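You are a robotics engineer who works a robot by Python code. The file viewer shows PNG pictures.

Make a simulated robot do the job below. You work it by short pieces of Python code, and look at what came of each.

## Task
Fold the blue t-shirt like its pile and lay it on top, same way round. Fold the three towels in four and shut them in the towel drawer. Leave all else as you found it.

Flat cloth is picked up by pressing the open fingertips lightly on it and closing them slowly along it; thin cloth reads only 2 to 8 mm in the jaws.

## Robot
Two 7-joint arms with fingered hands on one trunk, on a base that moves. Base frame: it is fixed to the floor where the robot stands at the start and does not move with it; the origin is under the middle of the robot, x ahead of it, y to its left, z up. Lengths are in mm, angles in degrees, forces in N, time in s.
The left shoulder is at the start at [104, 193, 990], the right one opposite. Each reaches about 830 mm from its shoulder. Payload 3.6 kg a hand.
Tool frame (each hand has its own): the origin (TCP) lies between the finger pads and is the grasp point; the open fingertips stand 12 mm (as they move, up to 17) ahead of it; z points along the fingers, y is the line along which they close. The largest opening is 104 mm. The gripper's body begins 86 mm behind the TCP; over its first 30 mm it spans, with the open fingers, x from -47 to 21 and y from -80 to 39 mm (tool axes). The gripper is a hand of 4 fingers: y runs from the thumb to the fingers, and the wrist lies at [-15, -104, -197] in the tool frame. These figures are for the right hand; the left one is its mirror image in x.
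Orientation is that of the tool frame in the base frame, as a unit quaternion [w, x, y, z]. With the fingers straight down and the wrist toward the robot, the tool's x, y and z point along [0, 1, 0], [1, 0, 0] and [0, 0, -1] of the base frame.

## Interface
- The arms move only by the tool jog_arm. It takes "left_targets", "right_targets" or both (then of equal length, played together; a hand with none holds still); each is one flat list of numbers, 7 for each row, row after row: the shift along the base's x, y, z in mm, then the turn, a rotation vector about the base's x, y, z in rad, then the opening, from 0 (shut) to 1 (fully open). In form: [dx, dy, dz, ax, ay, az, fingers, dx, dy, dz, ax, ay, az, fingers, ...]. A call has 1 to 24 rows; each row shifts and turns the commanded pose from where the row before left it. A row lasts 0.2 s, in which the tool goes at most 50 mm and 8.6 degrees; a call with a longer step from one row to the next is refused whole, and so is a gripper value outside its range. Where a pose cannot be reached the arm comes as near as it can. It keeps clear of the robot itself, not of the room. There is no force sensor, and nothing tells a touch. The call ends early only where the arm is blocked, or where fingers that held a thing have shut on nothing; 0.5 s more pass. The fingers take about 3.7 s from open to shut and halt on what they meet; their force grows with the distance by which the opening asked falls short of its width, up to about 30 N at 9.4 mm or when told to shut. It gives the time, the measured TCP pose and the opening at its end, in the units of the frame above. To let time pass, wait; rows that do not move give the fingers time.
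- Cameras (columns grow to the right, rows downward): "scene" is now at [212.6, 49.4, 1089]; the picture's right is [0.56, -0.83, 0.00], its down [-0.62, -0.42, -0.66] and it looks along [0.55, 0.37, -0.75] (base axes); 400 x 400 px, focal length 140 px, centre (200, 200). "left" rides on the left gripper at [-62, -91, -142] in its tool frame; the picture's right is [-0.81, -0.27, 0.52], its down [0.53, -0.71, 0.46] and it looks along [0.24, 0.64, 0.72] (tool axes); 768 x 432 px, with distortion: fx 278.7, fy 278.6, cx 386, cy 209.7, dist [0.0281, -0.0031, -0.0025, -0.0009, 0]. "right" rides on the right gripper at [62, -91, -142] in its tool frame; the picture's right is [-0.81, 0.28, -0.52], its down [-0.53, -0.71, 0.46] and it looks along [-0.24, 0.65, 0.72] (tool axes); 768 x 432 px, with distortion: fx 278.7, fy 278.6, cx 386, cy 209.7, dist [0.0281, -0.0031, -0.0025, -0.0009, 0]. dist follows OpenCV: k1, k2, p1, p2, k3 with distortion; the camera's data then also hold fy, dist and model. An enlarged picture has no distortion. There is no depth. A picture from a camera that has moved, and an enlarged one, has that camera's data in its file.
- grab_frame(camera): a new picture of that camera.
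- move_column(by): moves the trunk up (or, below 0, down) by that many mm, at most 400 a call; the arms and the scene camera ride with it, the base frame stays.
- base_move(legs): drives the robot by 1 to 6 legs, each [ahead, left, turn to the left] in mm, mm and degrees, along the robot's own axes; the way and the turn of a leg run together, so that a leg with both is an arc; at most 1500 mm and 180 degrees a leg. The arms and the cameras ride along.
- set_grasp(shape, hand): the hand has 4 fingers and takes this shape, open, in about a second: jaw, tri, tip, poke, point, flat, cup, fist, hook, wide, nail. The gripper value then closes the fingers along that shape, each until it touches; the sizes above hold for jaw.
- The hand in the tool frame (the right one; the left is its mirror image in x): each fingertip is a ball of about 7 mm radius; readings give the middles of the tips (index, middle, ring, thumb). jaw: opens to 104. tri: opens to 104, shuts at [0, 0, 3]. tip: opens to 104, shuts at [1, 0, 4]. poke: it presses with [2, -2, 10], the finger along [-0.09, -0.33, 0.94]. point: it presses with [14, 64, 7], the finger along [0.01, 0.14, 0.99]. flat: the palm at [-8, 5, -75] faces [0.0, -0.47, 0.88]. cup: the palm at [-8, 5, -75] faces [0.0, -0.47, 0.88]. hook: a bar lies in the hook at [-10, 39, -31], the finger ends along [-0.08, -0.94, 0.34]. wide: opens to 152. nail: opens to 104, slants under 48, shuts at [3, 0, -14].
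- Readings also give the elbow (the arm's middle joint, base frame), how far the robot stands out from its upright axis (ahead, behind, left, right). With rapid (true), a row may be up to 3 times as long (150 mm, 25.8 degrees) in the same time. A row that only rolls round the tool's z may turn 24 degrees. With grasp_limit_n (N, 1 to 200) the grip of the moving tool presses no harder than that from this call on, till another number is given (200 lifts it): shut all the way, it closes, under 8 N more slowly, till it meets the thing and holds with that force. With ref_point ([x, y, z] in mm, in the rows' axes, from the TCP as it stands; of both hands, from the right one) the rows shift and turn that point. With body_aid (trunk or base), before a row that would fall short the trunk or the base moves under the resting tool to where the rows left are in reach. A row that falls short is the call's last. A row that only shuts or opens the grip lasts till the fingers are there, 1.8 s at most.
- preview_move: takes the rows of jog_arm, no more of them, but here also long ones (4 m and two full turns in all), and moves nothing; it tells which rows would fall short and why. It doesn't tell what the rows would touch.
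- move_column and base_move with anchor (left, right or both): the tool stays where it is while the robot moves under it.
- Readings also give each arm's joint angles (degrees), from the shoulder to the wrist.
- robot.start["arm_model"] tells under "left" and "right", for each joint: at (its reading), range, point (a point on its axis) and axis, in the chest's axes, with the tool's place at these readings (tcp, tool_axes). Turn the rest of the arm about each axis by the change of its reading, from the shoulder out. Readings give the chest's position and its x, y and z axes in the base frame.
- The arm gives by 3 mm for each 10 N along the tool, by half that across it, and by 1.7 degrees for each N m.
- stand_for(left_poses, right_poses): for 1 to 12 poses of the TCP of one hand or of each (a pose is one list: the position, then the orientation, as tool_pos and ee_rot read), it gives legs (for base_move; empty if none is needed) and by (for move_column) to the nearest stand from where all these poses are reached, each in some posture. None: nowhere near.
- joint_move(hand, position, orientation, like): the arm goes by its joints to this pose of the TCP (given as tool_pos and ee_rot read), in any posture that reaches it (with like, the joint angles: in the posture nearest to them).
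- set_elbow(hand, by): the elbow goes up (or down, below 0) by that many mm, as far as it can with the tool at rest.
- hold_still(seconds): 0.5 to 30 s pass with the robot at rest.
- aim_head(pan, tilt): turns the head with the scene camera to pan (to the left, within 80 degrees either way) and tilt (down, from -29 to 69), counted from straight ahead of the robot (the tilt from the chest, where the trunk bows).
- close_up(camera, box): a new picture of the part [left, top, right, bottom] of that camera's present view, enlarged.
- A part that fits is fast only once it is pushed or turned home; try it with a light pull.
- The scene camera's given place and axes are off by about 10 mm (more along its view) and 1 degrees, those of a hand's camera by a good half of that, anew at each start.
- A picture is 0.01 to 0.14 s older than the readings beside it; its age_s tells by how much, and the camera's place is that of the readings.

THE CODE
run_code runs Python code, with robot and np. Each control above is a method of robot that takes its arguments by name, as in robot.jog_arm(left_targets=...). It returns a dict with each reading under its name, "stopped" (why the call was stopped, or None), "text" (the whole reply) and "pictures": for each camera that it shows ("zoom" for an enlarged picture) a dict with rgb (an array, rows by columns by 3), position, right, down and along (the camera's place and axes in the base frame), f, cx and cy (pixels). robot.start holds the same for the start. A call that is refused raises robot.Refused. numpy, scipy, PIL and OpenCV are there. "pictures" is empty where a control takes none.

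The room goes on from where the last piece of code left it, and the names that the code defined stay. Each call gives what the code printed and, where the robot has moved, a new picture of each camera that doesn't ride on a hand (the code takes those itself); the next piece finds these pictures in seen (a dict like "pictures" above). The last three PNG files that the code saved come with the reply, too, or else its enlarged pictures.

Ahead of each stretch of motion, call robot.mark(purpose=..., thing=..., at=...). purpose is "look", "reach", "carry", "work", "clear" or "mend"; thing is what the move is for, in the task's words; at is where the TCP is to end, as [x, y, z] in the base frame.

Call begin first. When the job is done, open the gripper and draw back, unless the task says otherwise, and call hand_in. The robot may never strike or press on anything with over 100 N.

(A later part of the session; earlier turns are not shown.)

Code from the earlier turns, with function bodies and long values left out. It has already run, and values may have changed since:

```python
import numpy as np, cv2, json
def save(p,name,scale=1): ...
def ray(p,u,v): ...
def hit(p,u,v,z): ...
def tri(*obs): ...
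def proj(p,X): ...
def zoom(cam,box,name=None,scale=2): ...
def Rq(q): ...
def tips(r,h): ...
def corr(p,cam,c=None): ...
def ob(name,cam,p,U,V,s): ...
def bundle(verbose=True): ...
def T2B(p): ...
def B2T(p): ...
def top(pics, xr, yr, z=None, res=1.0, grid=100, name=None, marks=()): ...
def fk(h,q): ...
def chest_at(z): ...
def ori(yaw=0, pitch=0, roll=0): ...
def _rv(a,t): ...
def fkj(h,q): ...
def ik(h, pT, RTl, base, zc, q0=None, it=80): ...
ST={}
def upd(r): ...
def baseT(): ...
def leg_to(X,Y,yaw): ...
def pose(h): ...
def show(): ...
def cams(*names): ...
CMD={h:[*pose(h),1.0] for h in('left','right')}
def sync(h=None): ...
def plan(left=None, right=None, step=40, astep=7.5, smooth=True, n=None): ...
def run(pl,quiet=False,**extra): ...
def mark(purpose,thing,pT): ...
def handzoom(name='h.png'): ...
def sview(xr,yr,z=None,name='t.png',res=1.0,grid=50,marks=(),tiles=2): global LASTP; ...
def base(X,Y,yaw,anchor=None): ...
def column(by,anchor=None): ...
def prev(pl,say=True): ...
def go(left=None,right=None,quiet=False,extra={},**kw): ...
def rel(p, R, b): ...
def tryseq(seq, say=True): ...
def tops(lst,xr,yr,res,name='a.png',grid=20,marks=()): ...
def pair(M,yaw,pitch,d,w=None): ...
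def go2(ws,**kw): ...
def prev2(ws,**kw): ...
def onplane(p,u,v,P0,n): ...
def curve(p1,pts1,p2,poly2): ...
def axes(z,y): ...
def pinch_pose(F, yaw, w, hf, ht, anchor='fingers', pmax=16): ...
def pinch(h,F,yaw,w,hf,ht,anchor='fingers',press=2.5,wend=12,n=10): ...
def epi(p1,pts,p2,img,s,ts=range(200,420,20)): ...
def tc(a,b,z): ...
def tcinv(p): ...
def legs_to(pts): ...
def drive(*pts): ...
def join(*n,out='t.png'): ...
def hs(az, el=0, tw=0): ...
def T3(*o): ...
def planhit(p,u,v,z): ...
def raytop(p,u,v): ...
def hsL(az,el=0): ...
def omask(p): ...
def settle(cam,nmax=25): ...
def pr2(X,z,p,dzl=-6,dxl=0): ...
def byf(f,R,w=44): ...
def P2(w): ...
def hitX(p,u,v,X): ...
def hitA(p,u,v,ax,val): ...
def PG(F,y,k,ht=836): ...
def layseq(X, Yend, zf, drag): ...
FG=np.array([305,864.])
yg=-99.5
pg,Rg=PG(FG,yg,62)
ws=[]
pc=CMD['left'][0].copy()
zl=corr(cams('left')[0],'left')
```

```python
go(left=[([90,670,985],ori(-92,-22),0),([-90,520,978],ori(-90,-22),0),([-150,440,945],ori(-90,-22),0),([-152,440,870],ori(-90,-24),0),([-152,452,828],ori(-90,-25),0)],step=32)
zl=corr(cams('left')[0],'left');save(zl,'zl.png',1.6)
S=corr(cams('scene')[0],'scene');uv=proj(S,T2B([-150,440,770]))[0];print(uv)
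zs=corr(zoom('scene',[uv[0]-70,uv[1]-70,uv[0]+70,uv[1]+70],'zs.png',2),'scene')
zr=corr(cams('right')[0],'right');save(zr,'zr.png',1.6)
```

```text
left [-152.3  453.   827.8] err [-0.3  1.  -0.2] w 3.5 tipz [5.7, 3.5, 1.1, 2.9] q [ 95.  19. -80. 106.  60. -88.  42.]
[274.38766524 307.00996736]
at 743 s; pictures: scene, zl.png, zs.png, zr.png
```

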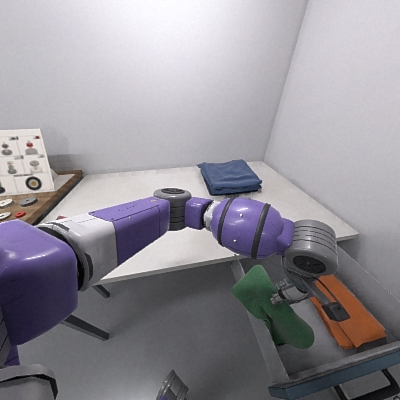

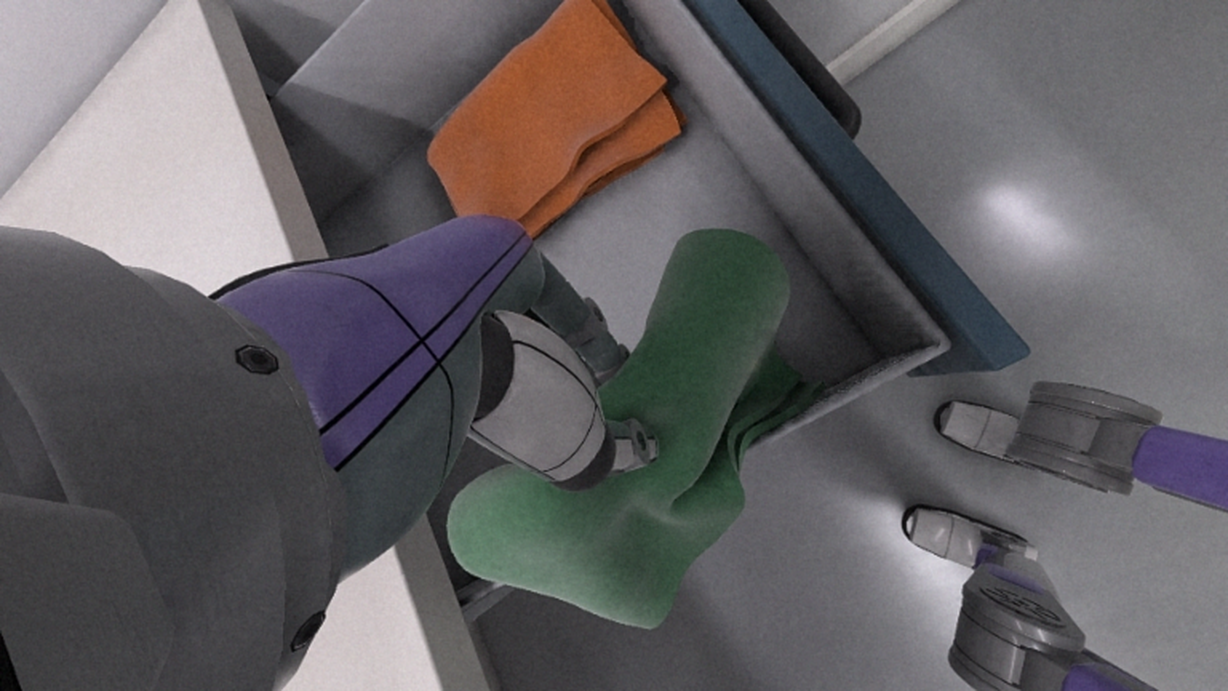

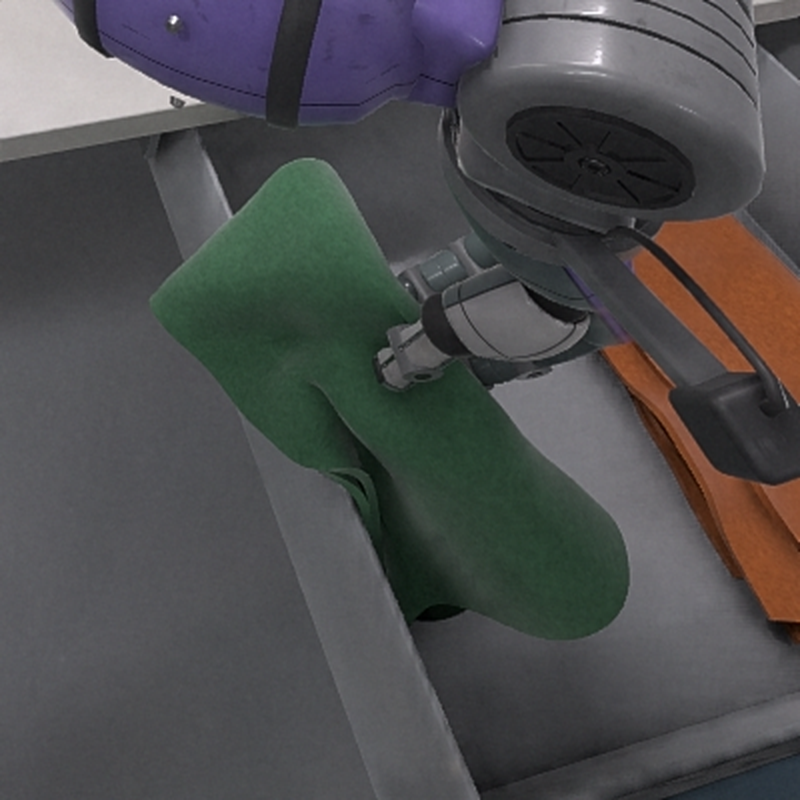

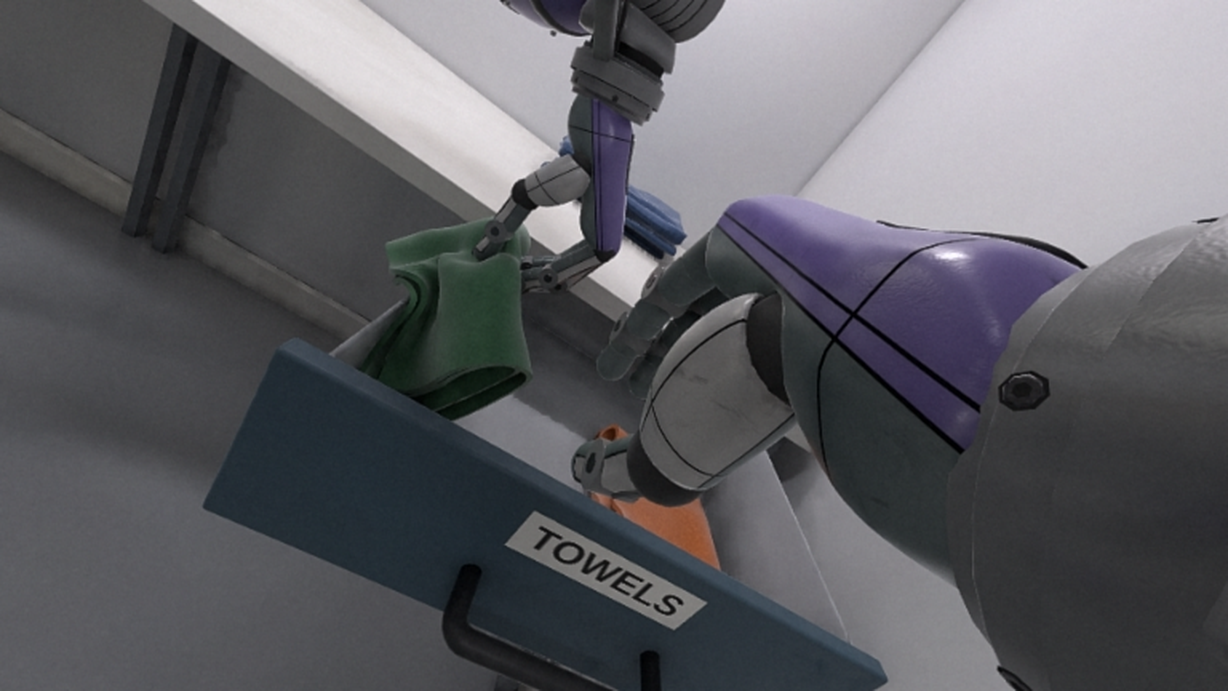

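```python
go(left=[([-152,420,822],ori(-90,-26),0),([-152,388,800],ori(-90,-28),0)],n=6)
zl=corr(cams('left')[0],'left');save(zl,'zl.png',1.6)
zs=corr(zoom('scene',[uv[0]-60,uv[1]-70,uv[0]+80,uv[1]+70],'zs.png',2),'scene')
zr=corr(zoom('right',[180,100,420,300],'zr.png',1.6),'right')
```

```text
left [-151.8  388.4  799.8] err [ 0.2  0.4 -0.2] w 3.5 tipz [5.7, 3.5, 1.1, 3.0] q [ 96.   7. -81.  84.  61. -85.  32.]
at 747 s; pictures: scene, zl.png, zs.png, zr.png
```

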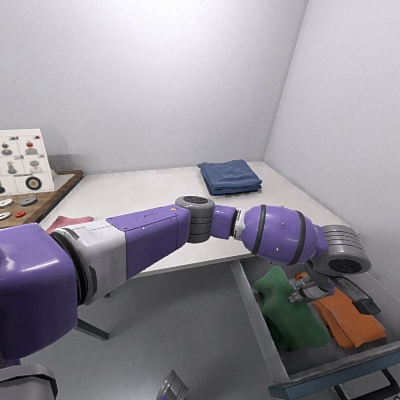

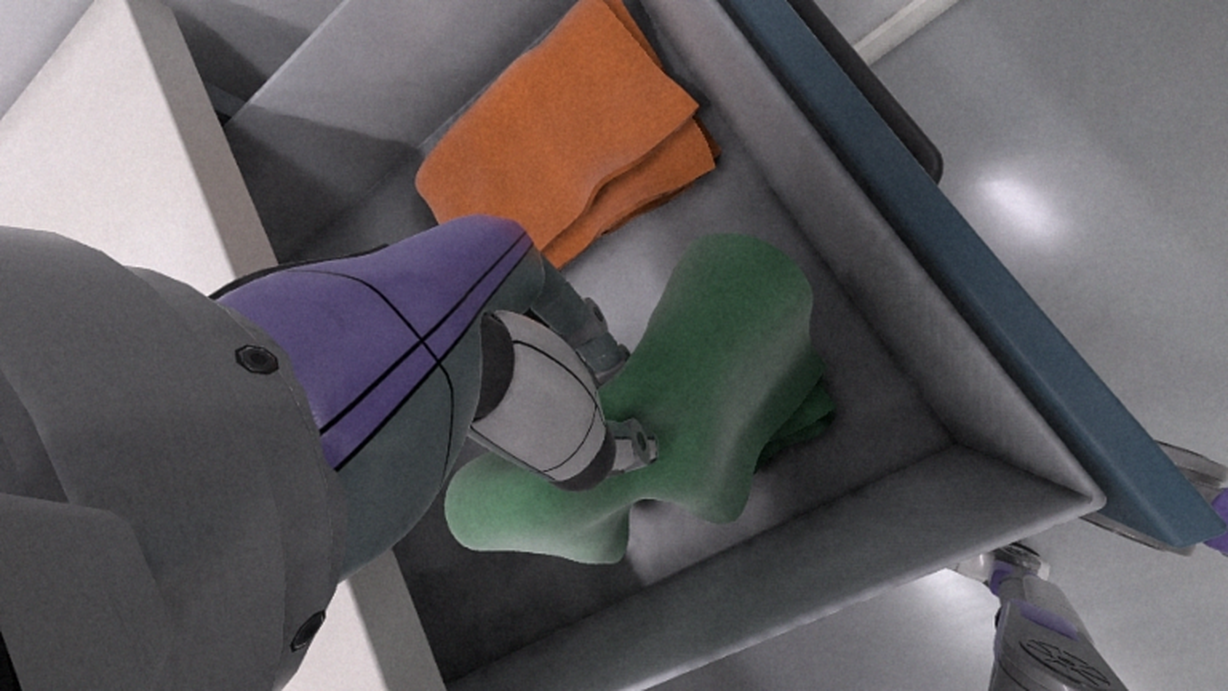

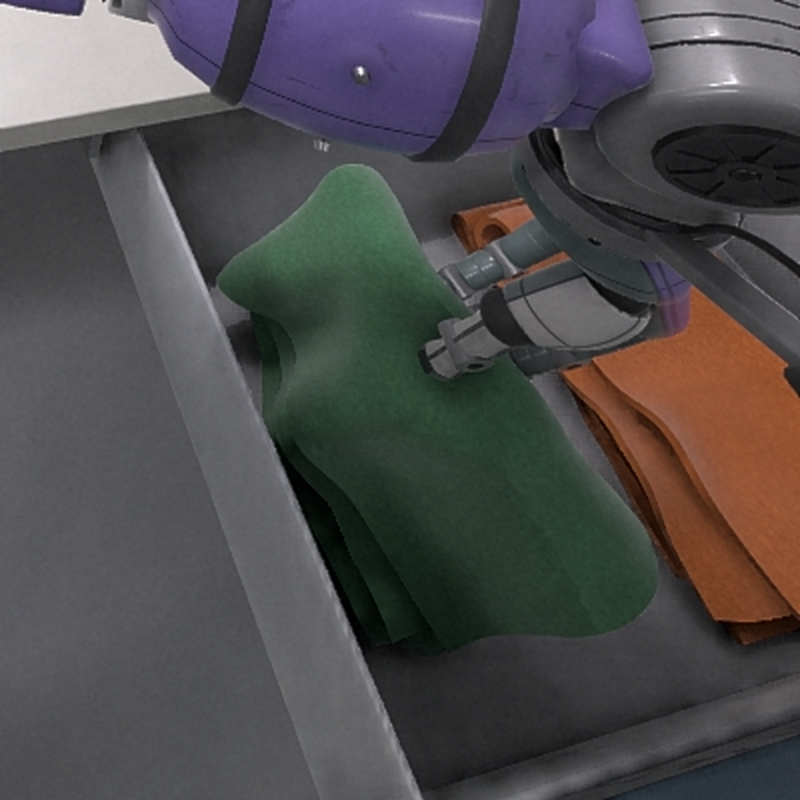

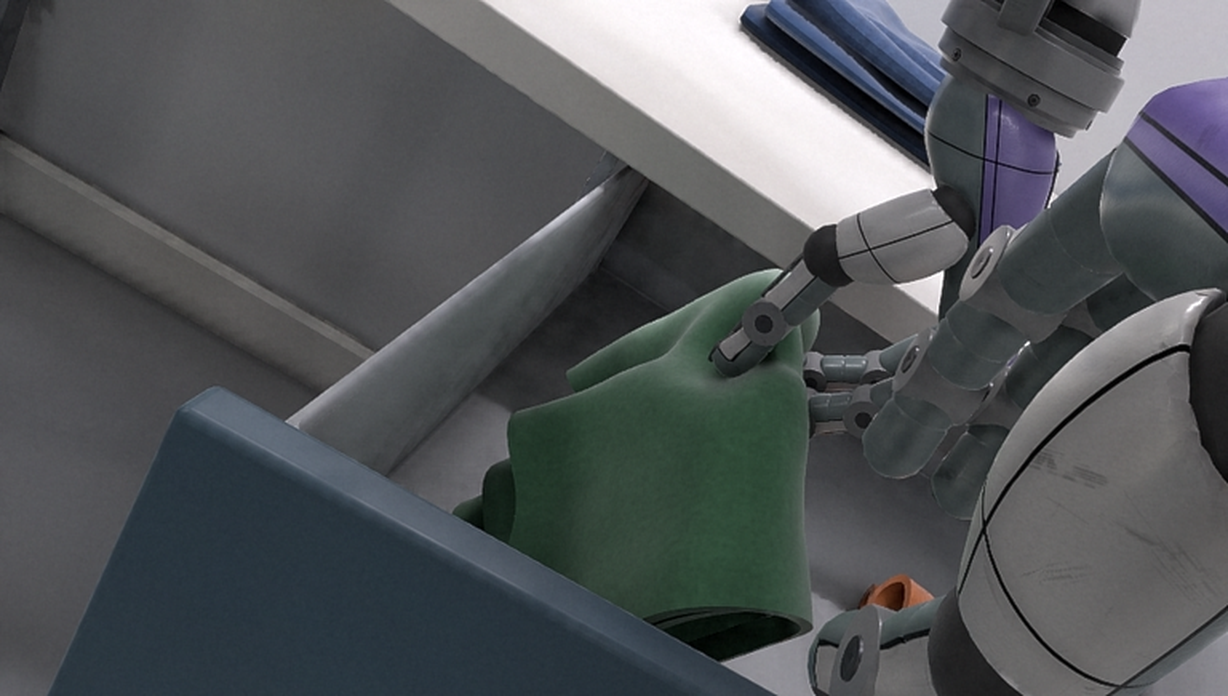

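```python
go(left=[([-152,364,778],ori(-90,-28),0),([-152,338,742],ori(-90,-27),0)],n=6)
zl=corr(zoom('left',[220,100,620,400],'zl.png',1.6),'left')
zs=corr(zoom('scene',[uv[0]-50,uv[1]-70,uv[0]+90,uv[1]+70],'zs.png',2),'scene')
```

```text
left [-152.7  338.3  741.9] err [-0.7  0.3 -0.1] w 3.5 tipz [5.7, 3.5, 1.1, 3.0] q [ 95.  -3. -87.  61.  62. -73.  24.]
at 748 s; pictures: scene, zl.png, zs.png
```

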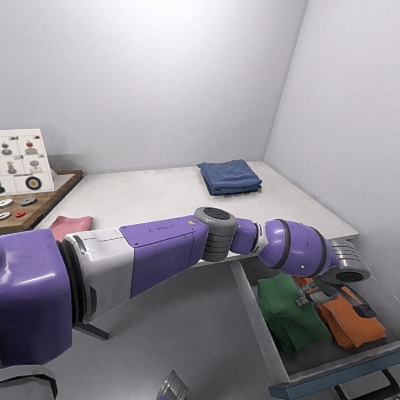

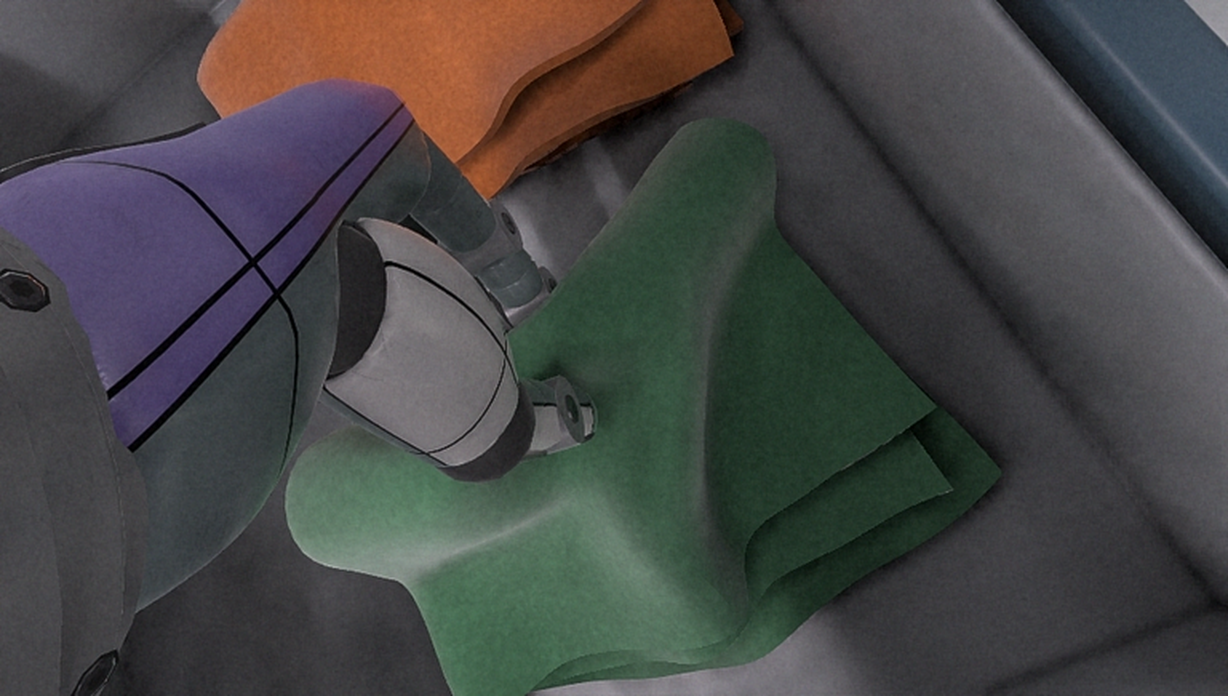

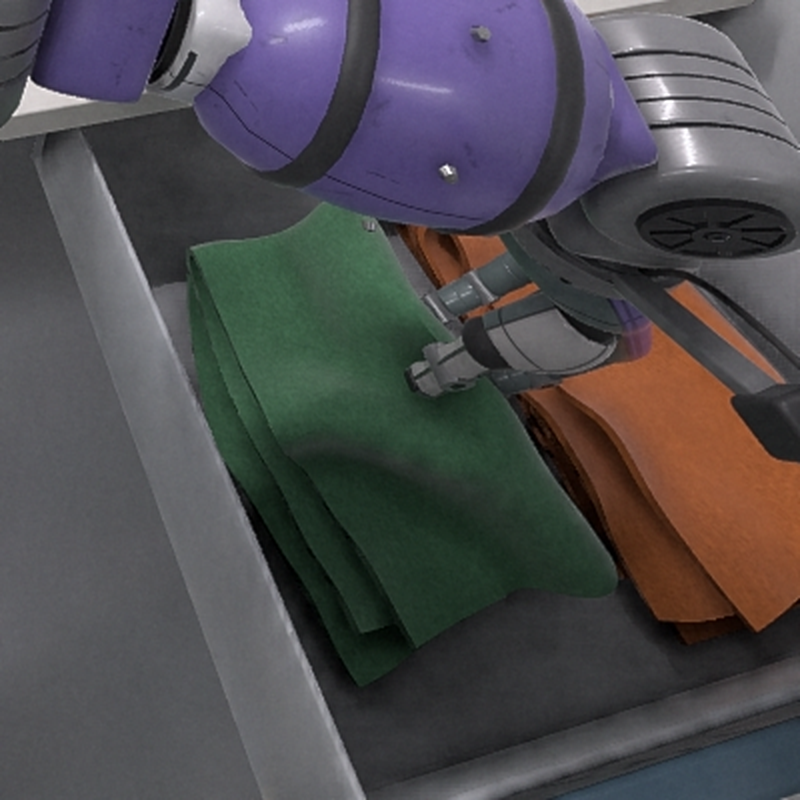

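```python
go(left=[([-153,322,714],ori(-90,-22),0),([-154,310,696],ori(-90,-14),0)],n=5)
zl=corr(zoom('left',[220,100,680,432],'zl.png',1.6),'left')
zs=corr(zoom('scene',[uv[0]-50,uv[1]-70,uv[0]+90,uv[1]+70],'zs.png',2),'scene')
```

```text
left [-153.8  310.1  696.4] err [0.2 0.1 0.4] w 3.5 tipz [4.6, 5.4, 1.1, 3.0] q [ 89.  -1. -88.  61.  51. -57.  27.]
at 750 s; pictures: scene, zl.png, zs.png
```

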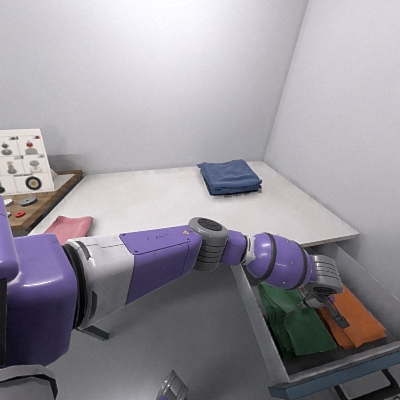

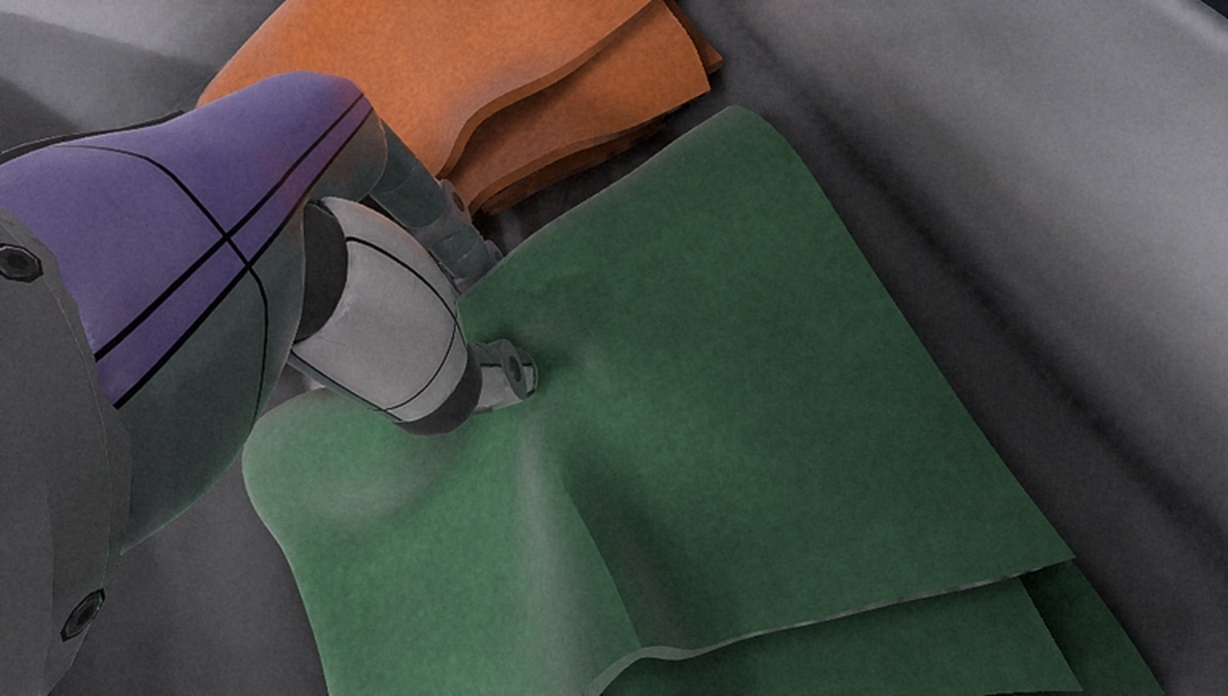

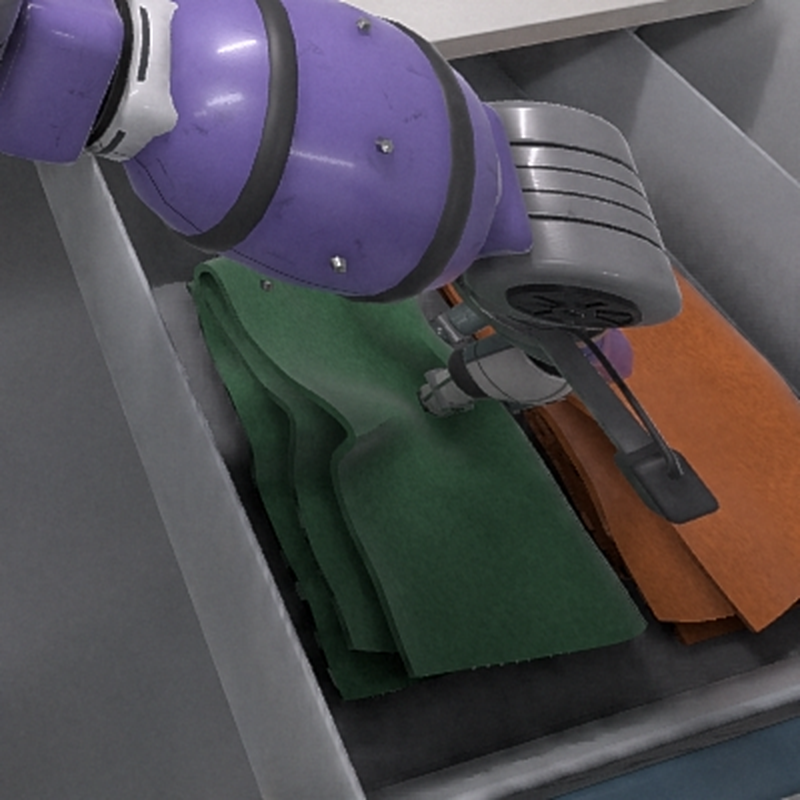

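```python
mark('clear','green towel',[-150,330,880])
go(left=[([-154,304,698],ori(-90,-12),18),([-154,298,702],ori(-90,-8),34)],n=7,smooth=False,quiet=True,extra=dict(grasp_limit_n=15))
go(left=[([-154,292,722],ori(-90,-6),44),([-154,292,750],ori(-90,-5),48)],n=4)
zl=corr(zoom('left',[220,100,680,432],'zl.png',1.6),'left')
zs=corr(zoom('scene',[uv[0]-50,uv[1]-70,uv[0]+90,uv[1]+70],'zs.png',2),'scene')
```

```text
left [-154.   292.2  750.9] err [-0.   0.2  0.9] w 47.2 tipz [4.0, 3.5, -0.6, 3.4] q [ 92.   4. -87.  74.  45. -56.  35.]
at 753 s; pictures: scene, zl.png, zs.png
```

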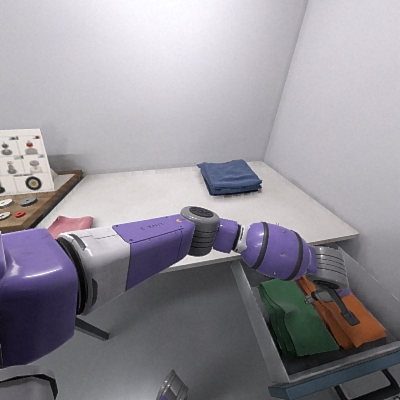

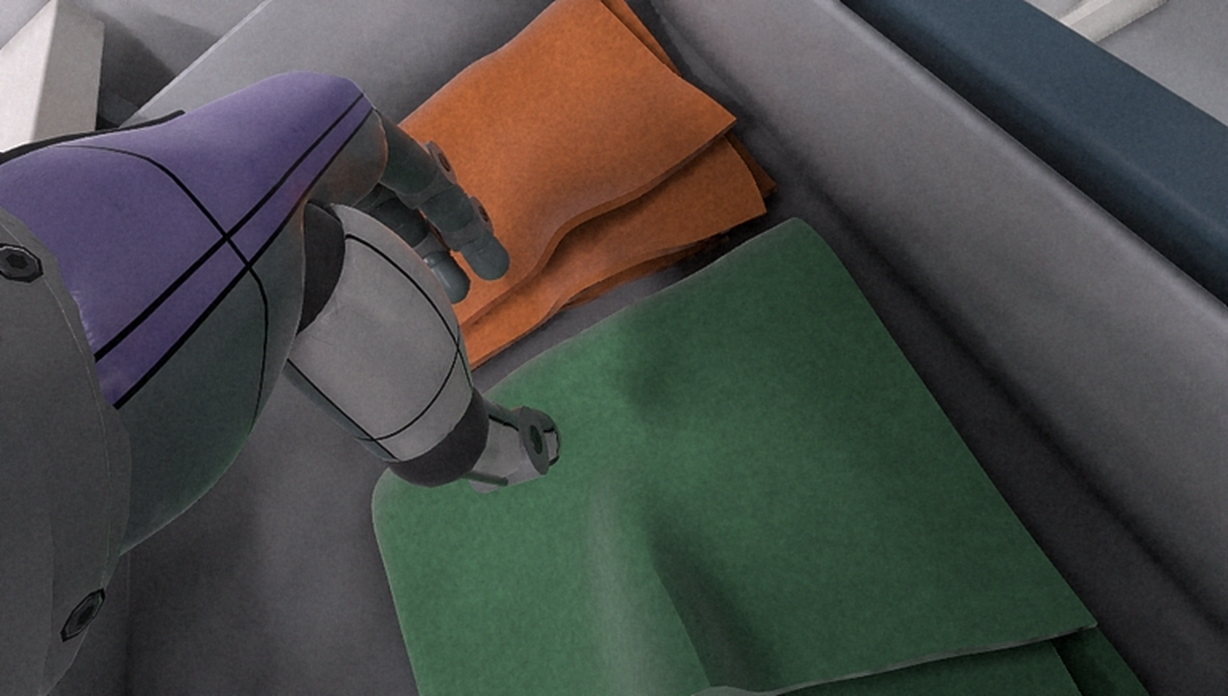

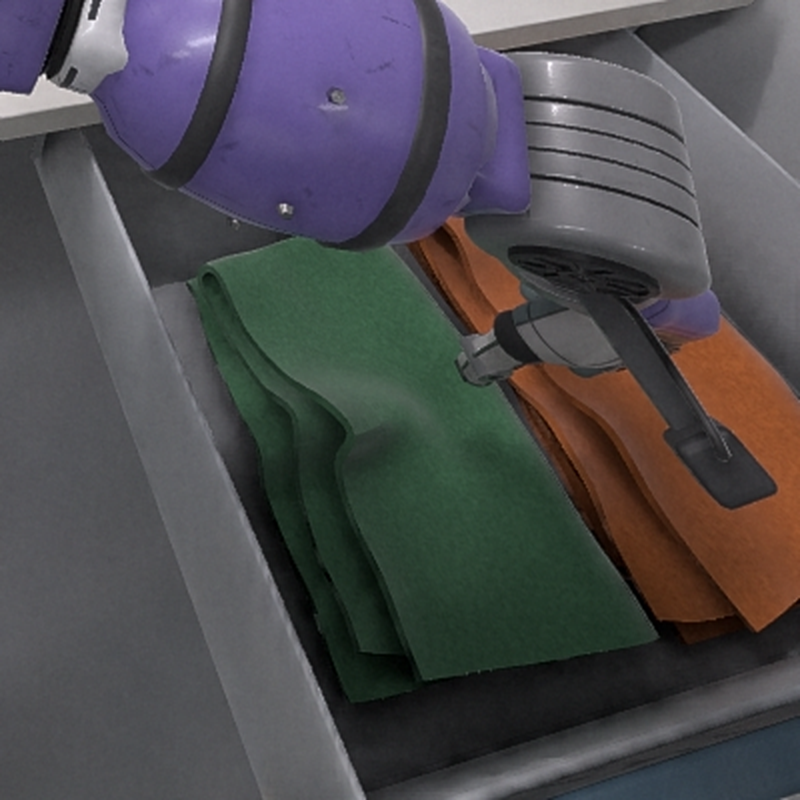

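```python
mark('clear','green towel',[-130,500,900])
go(left=[([-152,350,830],ori(-90,-5),56),([-130,500,900],ori(-88,-5),62)],step=40)
zl=corr(cams('left')[0],'left');save(zl,'zl.png',1.6)
top([zl],(-300,20),(60,520),z=688,res=0.5,grid=20,name='t1.png')
sview((-300,20),(60,520),z=688,res=0.5,grid=20);
```

```text
left [-130.   500.9  900.6] err [-0.   0.9  0.6] w 61.0 tipz [4.4, 3.9, -0.8, 3.1] q [ 99.  39. -78. 136.  52. -81.  53.]
at 754 s; pictures: scene, zl.png, t1.png, t.png
```

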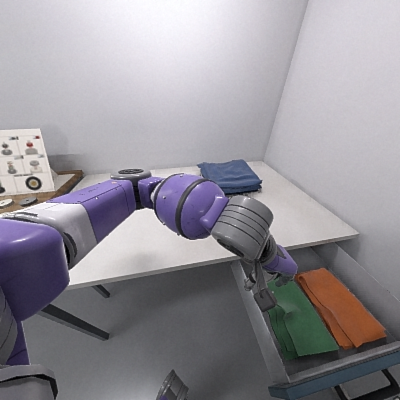

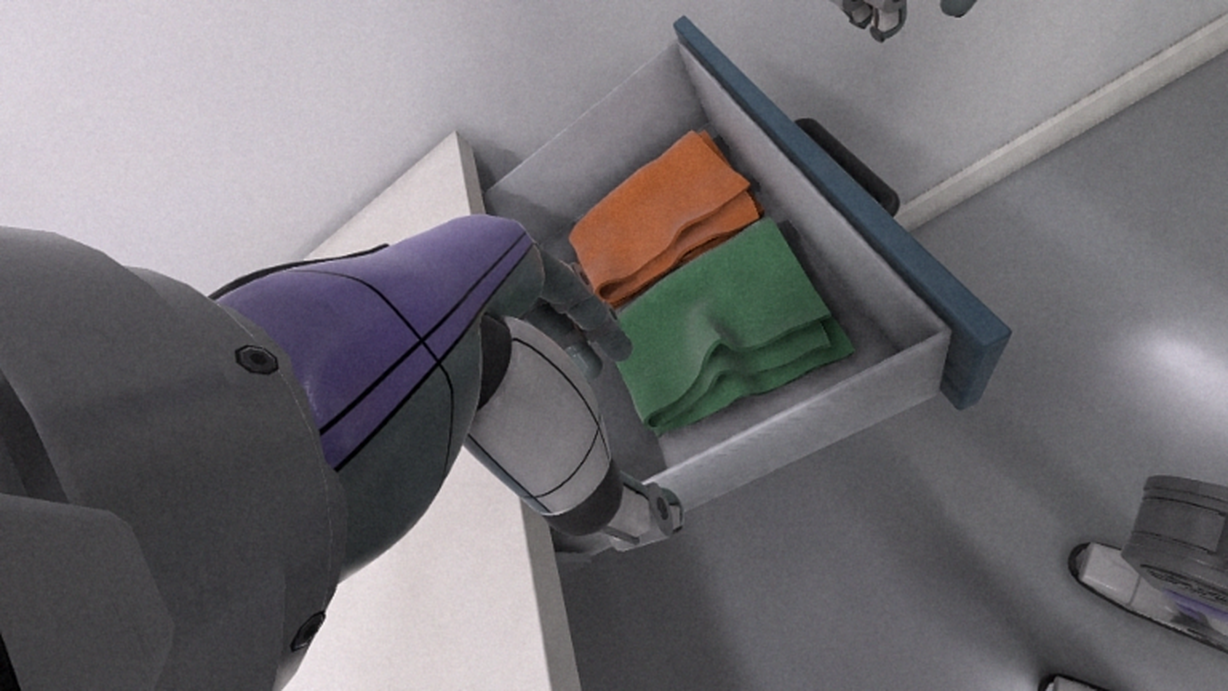

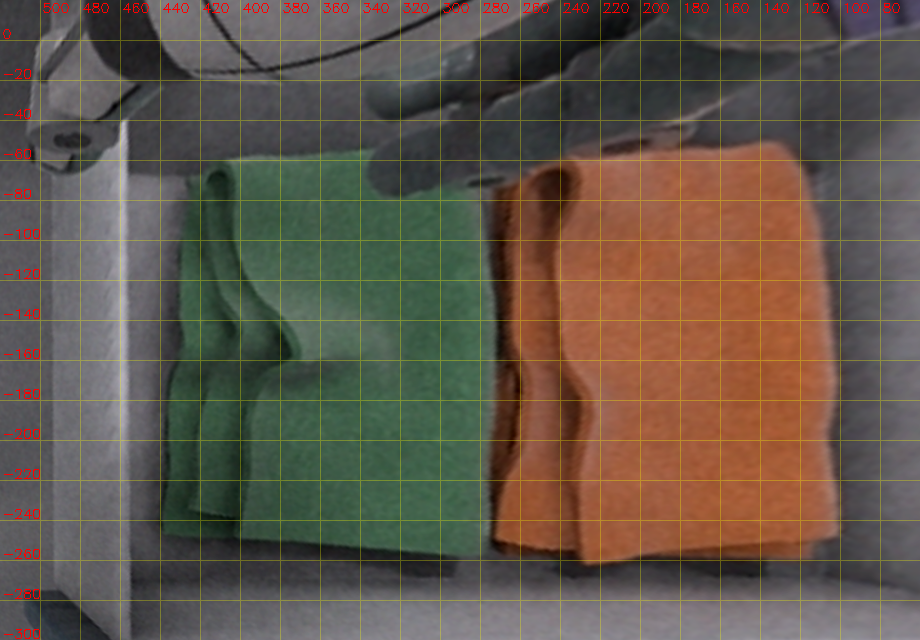

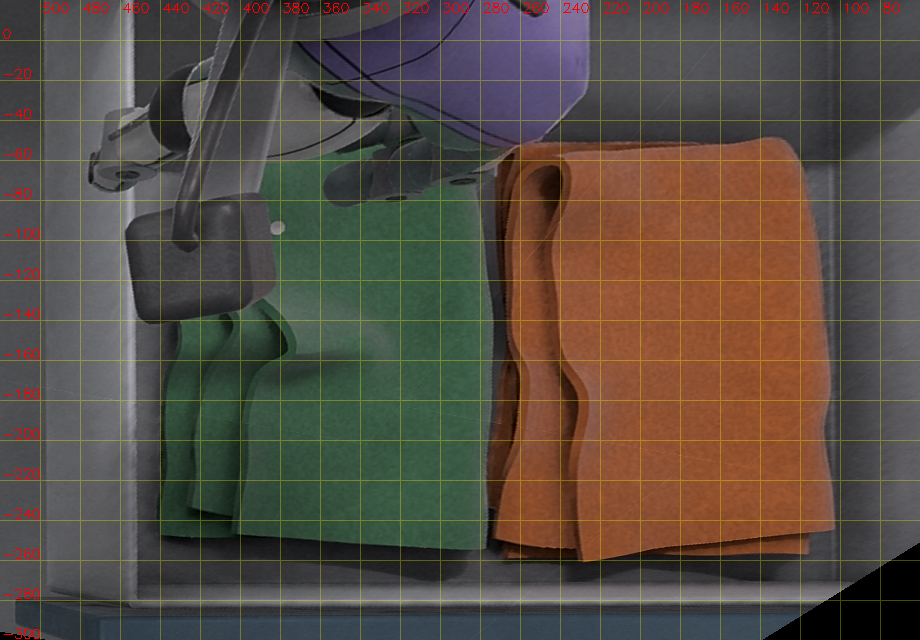

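```python
def FP(F,yaw,pitch,w,zc):
    R=ori(yaw,pitch);return np.array([F[0],F[1],zc])-R@np.array([0,(w+14)/2,4.]),R
p,R=FP((-192,342),-90,-16,24,694)
print(p)
mark('mend','green towel',p+[0,24,0])
go(left=[([-175,385,800],R,28),(p+[0,0,30],R,24),(p,R,24)],step=36)
zl0=corr(zoom('left',[220,100,768,432],'zl0.png',1.4),'left')
go(left=[(p+[0,24,0],R,24)],n=5)
print(B2T(tips(ST,'left')).round(1))
zl=corr(zoom('left',[220,100,768,432],'zl.png',1.4),'left')
sview((-300,-20),(220,500),z=685,res=0.4,grid=20);
```

```text
[-192.          359.1614228   703.08215654]
left [-192.5  359.1  703.6] err [-0.5 -0.1  0.5] w 23.5 tipz [4.1, 3.7, 0.0, 3.0] q [ 88.   4. -91.  78.  46. -64.  39.]
left [-192.4  383.3  703.4] err [-0.4  0.1  0.3] w 23.8 tipz [4.1, 3.7, 0.0, 3.0] q [ 87.   8. -92.  86.  44. -66.  43.]
[[-198.4  366.2  694.2]
 [-180.5  366.8  694.8]
 [-163.9  363.8  697.8]
 [-192.4  403.7  706.1]]
at 758 s; pictures: scene, zl0.png, zl.png, t.png
```

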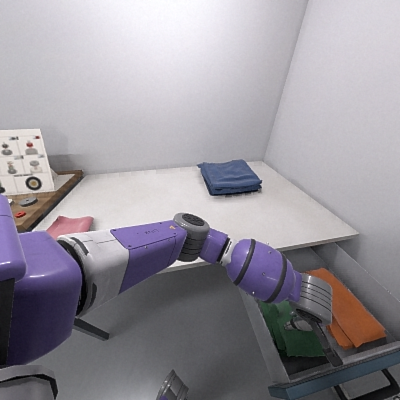

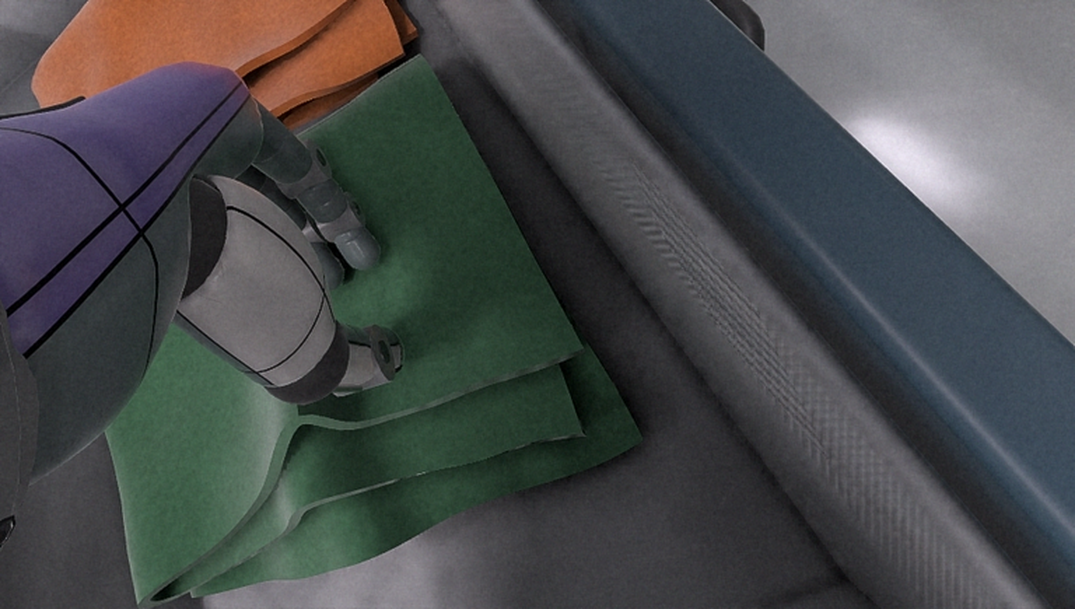

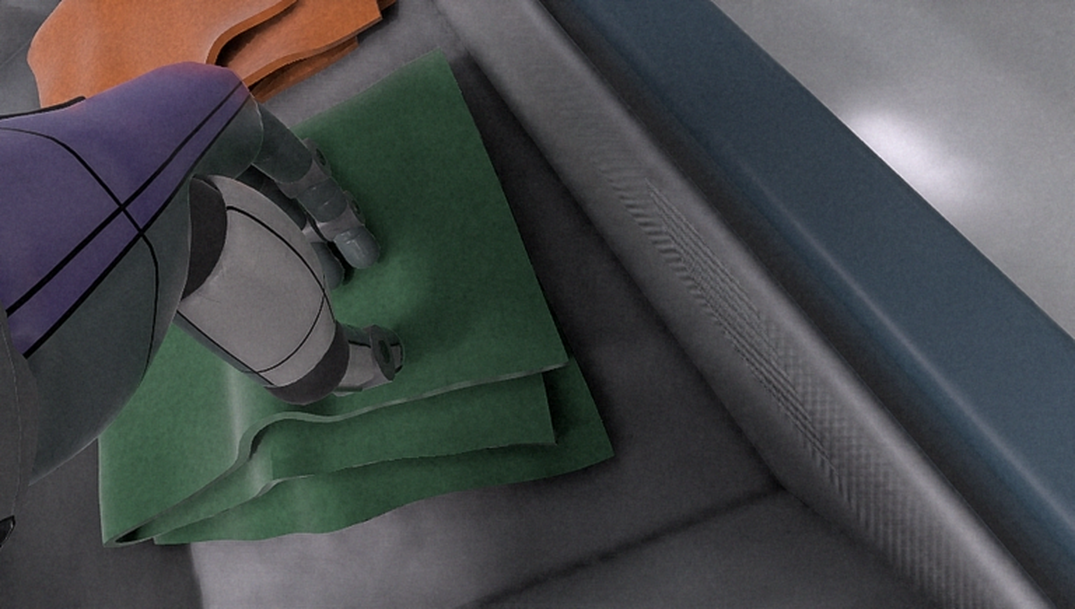

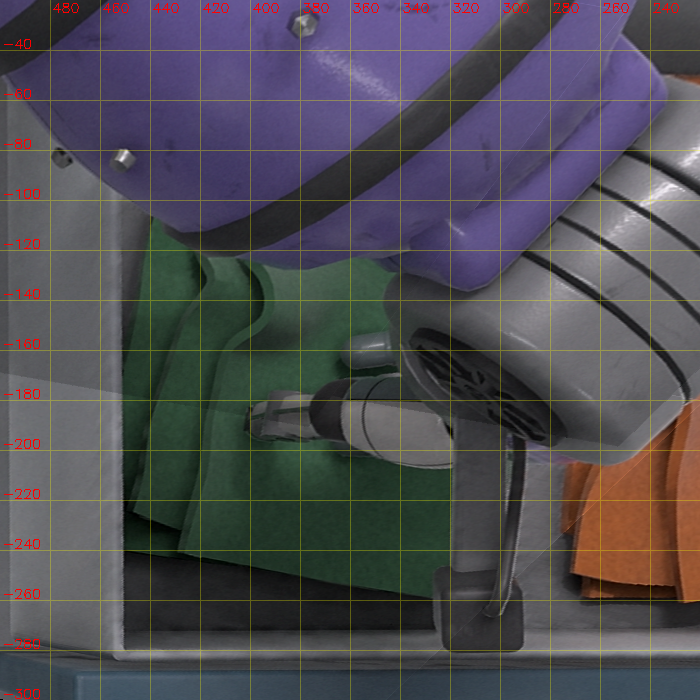

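```python
for nm,P,pts in [('before',zl0,[(582,348,690),(584,435,686),(640,441,680),(140,603,692),(192,595,680),(420,55,695)]),('now',zl,[(567,362,690),(555,442,686),(611,455,680),(106,544,692),(155,543,680),(440,50,695),(783,487,672),(470,608,672)])]:
    print(nm,[list(hitA(P,u/1.4,v/1.4,2,z)[:2]) for u,v,z in pts])
top([zl],(-300,-20),(220,500),z=684,res=0.4,grid=20,name='t1.png');
```

```text
before [[np.float64(-248.0), np.float64(403.0)], [np.float64(-235.0), np.float64(425.0)], [np.float64(-248.0), np.float64(433.0)], [np.float64(-55.0), np.float64(415.0)], [np.float64(-69.0), np.float64(421.0)], [np.float64(-256.0), np.float64(282.0)]]
now [[np.float64(-242.0), np.float64(429.0)], [np.float64(-226.0), np.float64(448.0)], [np.float64(-239.0), np.float64(458.0)], [np.float64(-44.0), np.float64(414.0)], [np.float64(-57.0), np.float64(422.0)], [np.float64(-263.0), np.float64(310.0)], [np.float64(-275.0), np.float64(482.0)], [np.float64(-172.0), np.float64(483.0)]]
at 758 s; pictures: t1.png
```

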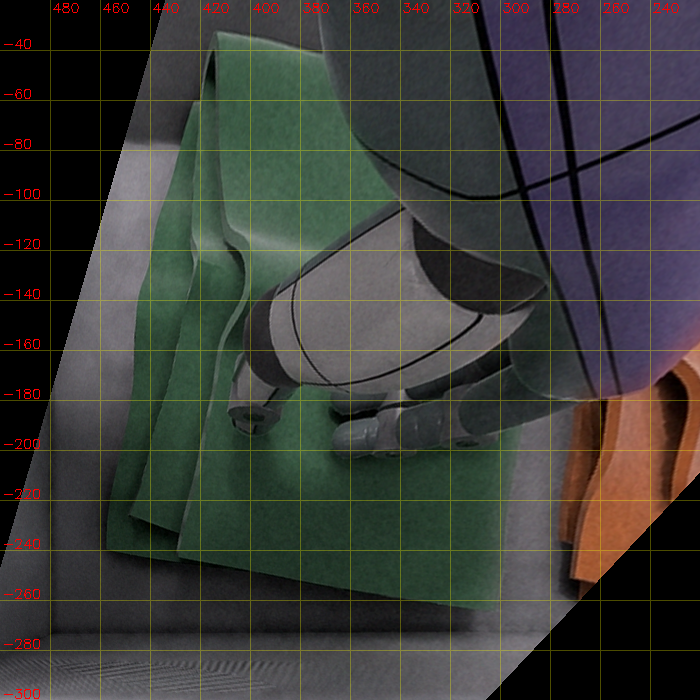

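```python
L=corr(cams('left')[0],'left')
u=proj(L,T2B([-225,440,678]))[0];print(u)
z1=corr(zoom('left',[u[0]-110,u[1]-75,u[0]+70,u[1]+45]),'left')
def bright(p,name,g=0.6,scale=1.6):
    a=(255*(p['rgb']/255.)**g).astype(np.uint8);save(a,name,scale)
bright(z1,'z1.png')
S=corr(cams('scene')[0],'scene');u=proj(S,T2B([-215,420,680]))[0]
z2=corr(zoom('scene',[u[0]-30,u[1]-30,u[0]+30,u[1]+30]),'scene');bright(z2,'z2.png',scale=2.2)
print(B2T(L['position']),B2T(S['position']))
```

```text
[490.33883938 325.98943171]
[-252.1720686   426.97573896  872.63430631] [-240.4268597   670.17158701 1261.22291565]
at 758 s; pictures: z1.png, z2.png
```

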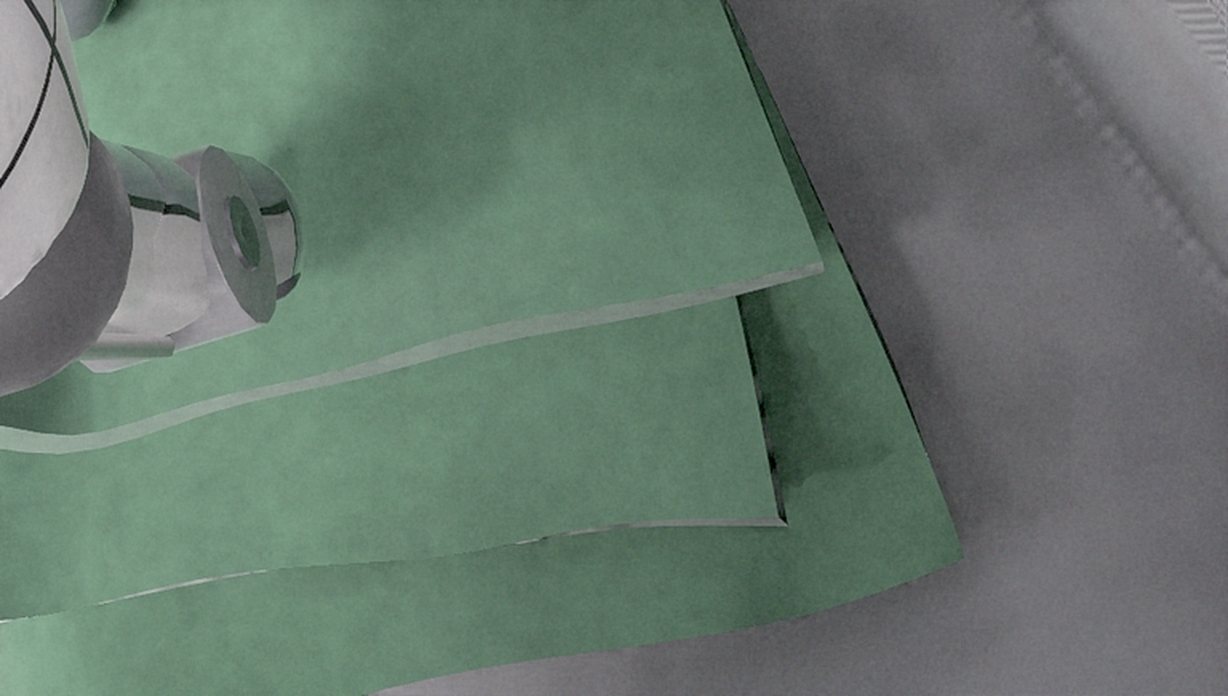

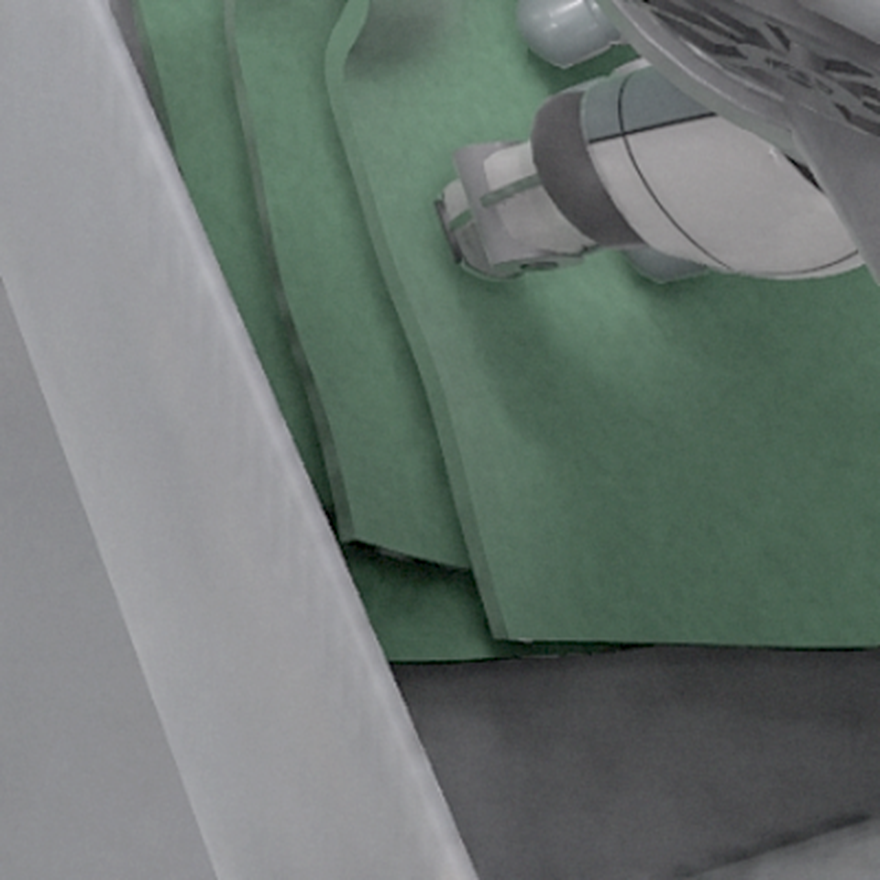

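```python
print('top',T3((z1,822,263,1.6),(z2,510,637,2.2)))
print('mid',T3((z1,780,519,1.6),(z2,354,539,2.2)))
print('low (two hand views)',[hitA(z1,962/1.6,558/1.6,2,z) for z in (672,676,680)])
u=proj(L,T2B([-222,445,684]))[0]
z3=corr(zoom('left',[u[0]-42,u[1]-26,u[0]+30,u[1]+16]),'left');bright(z3,'z1.png')
u=proj(S,T2B([-215,444,684]))[0]
z4=corr(zoom('scene',[u[0]-13,u[1]-15,u[0]+13,u[1]+11]),'scene');bright(z4,'z2.png',scale=2.2)
Rr=corr(cams('right')[0],'right');bright(Rr,'z3.png')
```

```text
top (array([-242.,  429.,  691.]), [0.9, 0.9])
mid (array([-225.,  448.,  686.]), [0.8, 0.8])
low (two hand views) [array([-239.,  459.,  672.]), array([-239.,  459.,  676.]), array([-239.,  458.,  680.])]
at 758 s; pictures: z1.png, z2.png, z3.png
```

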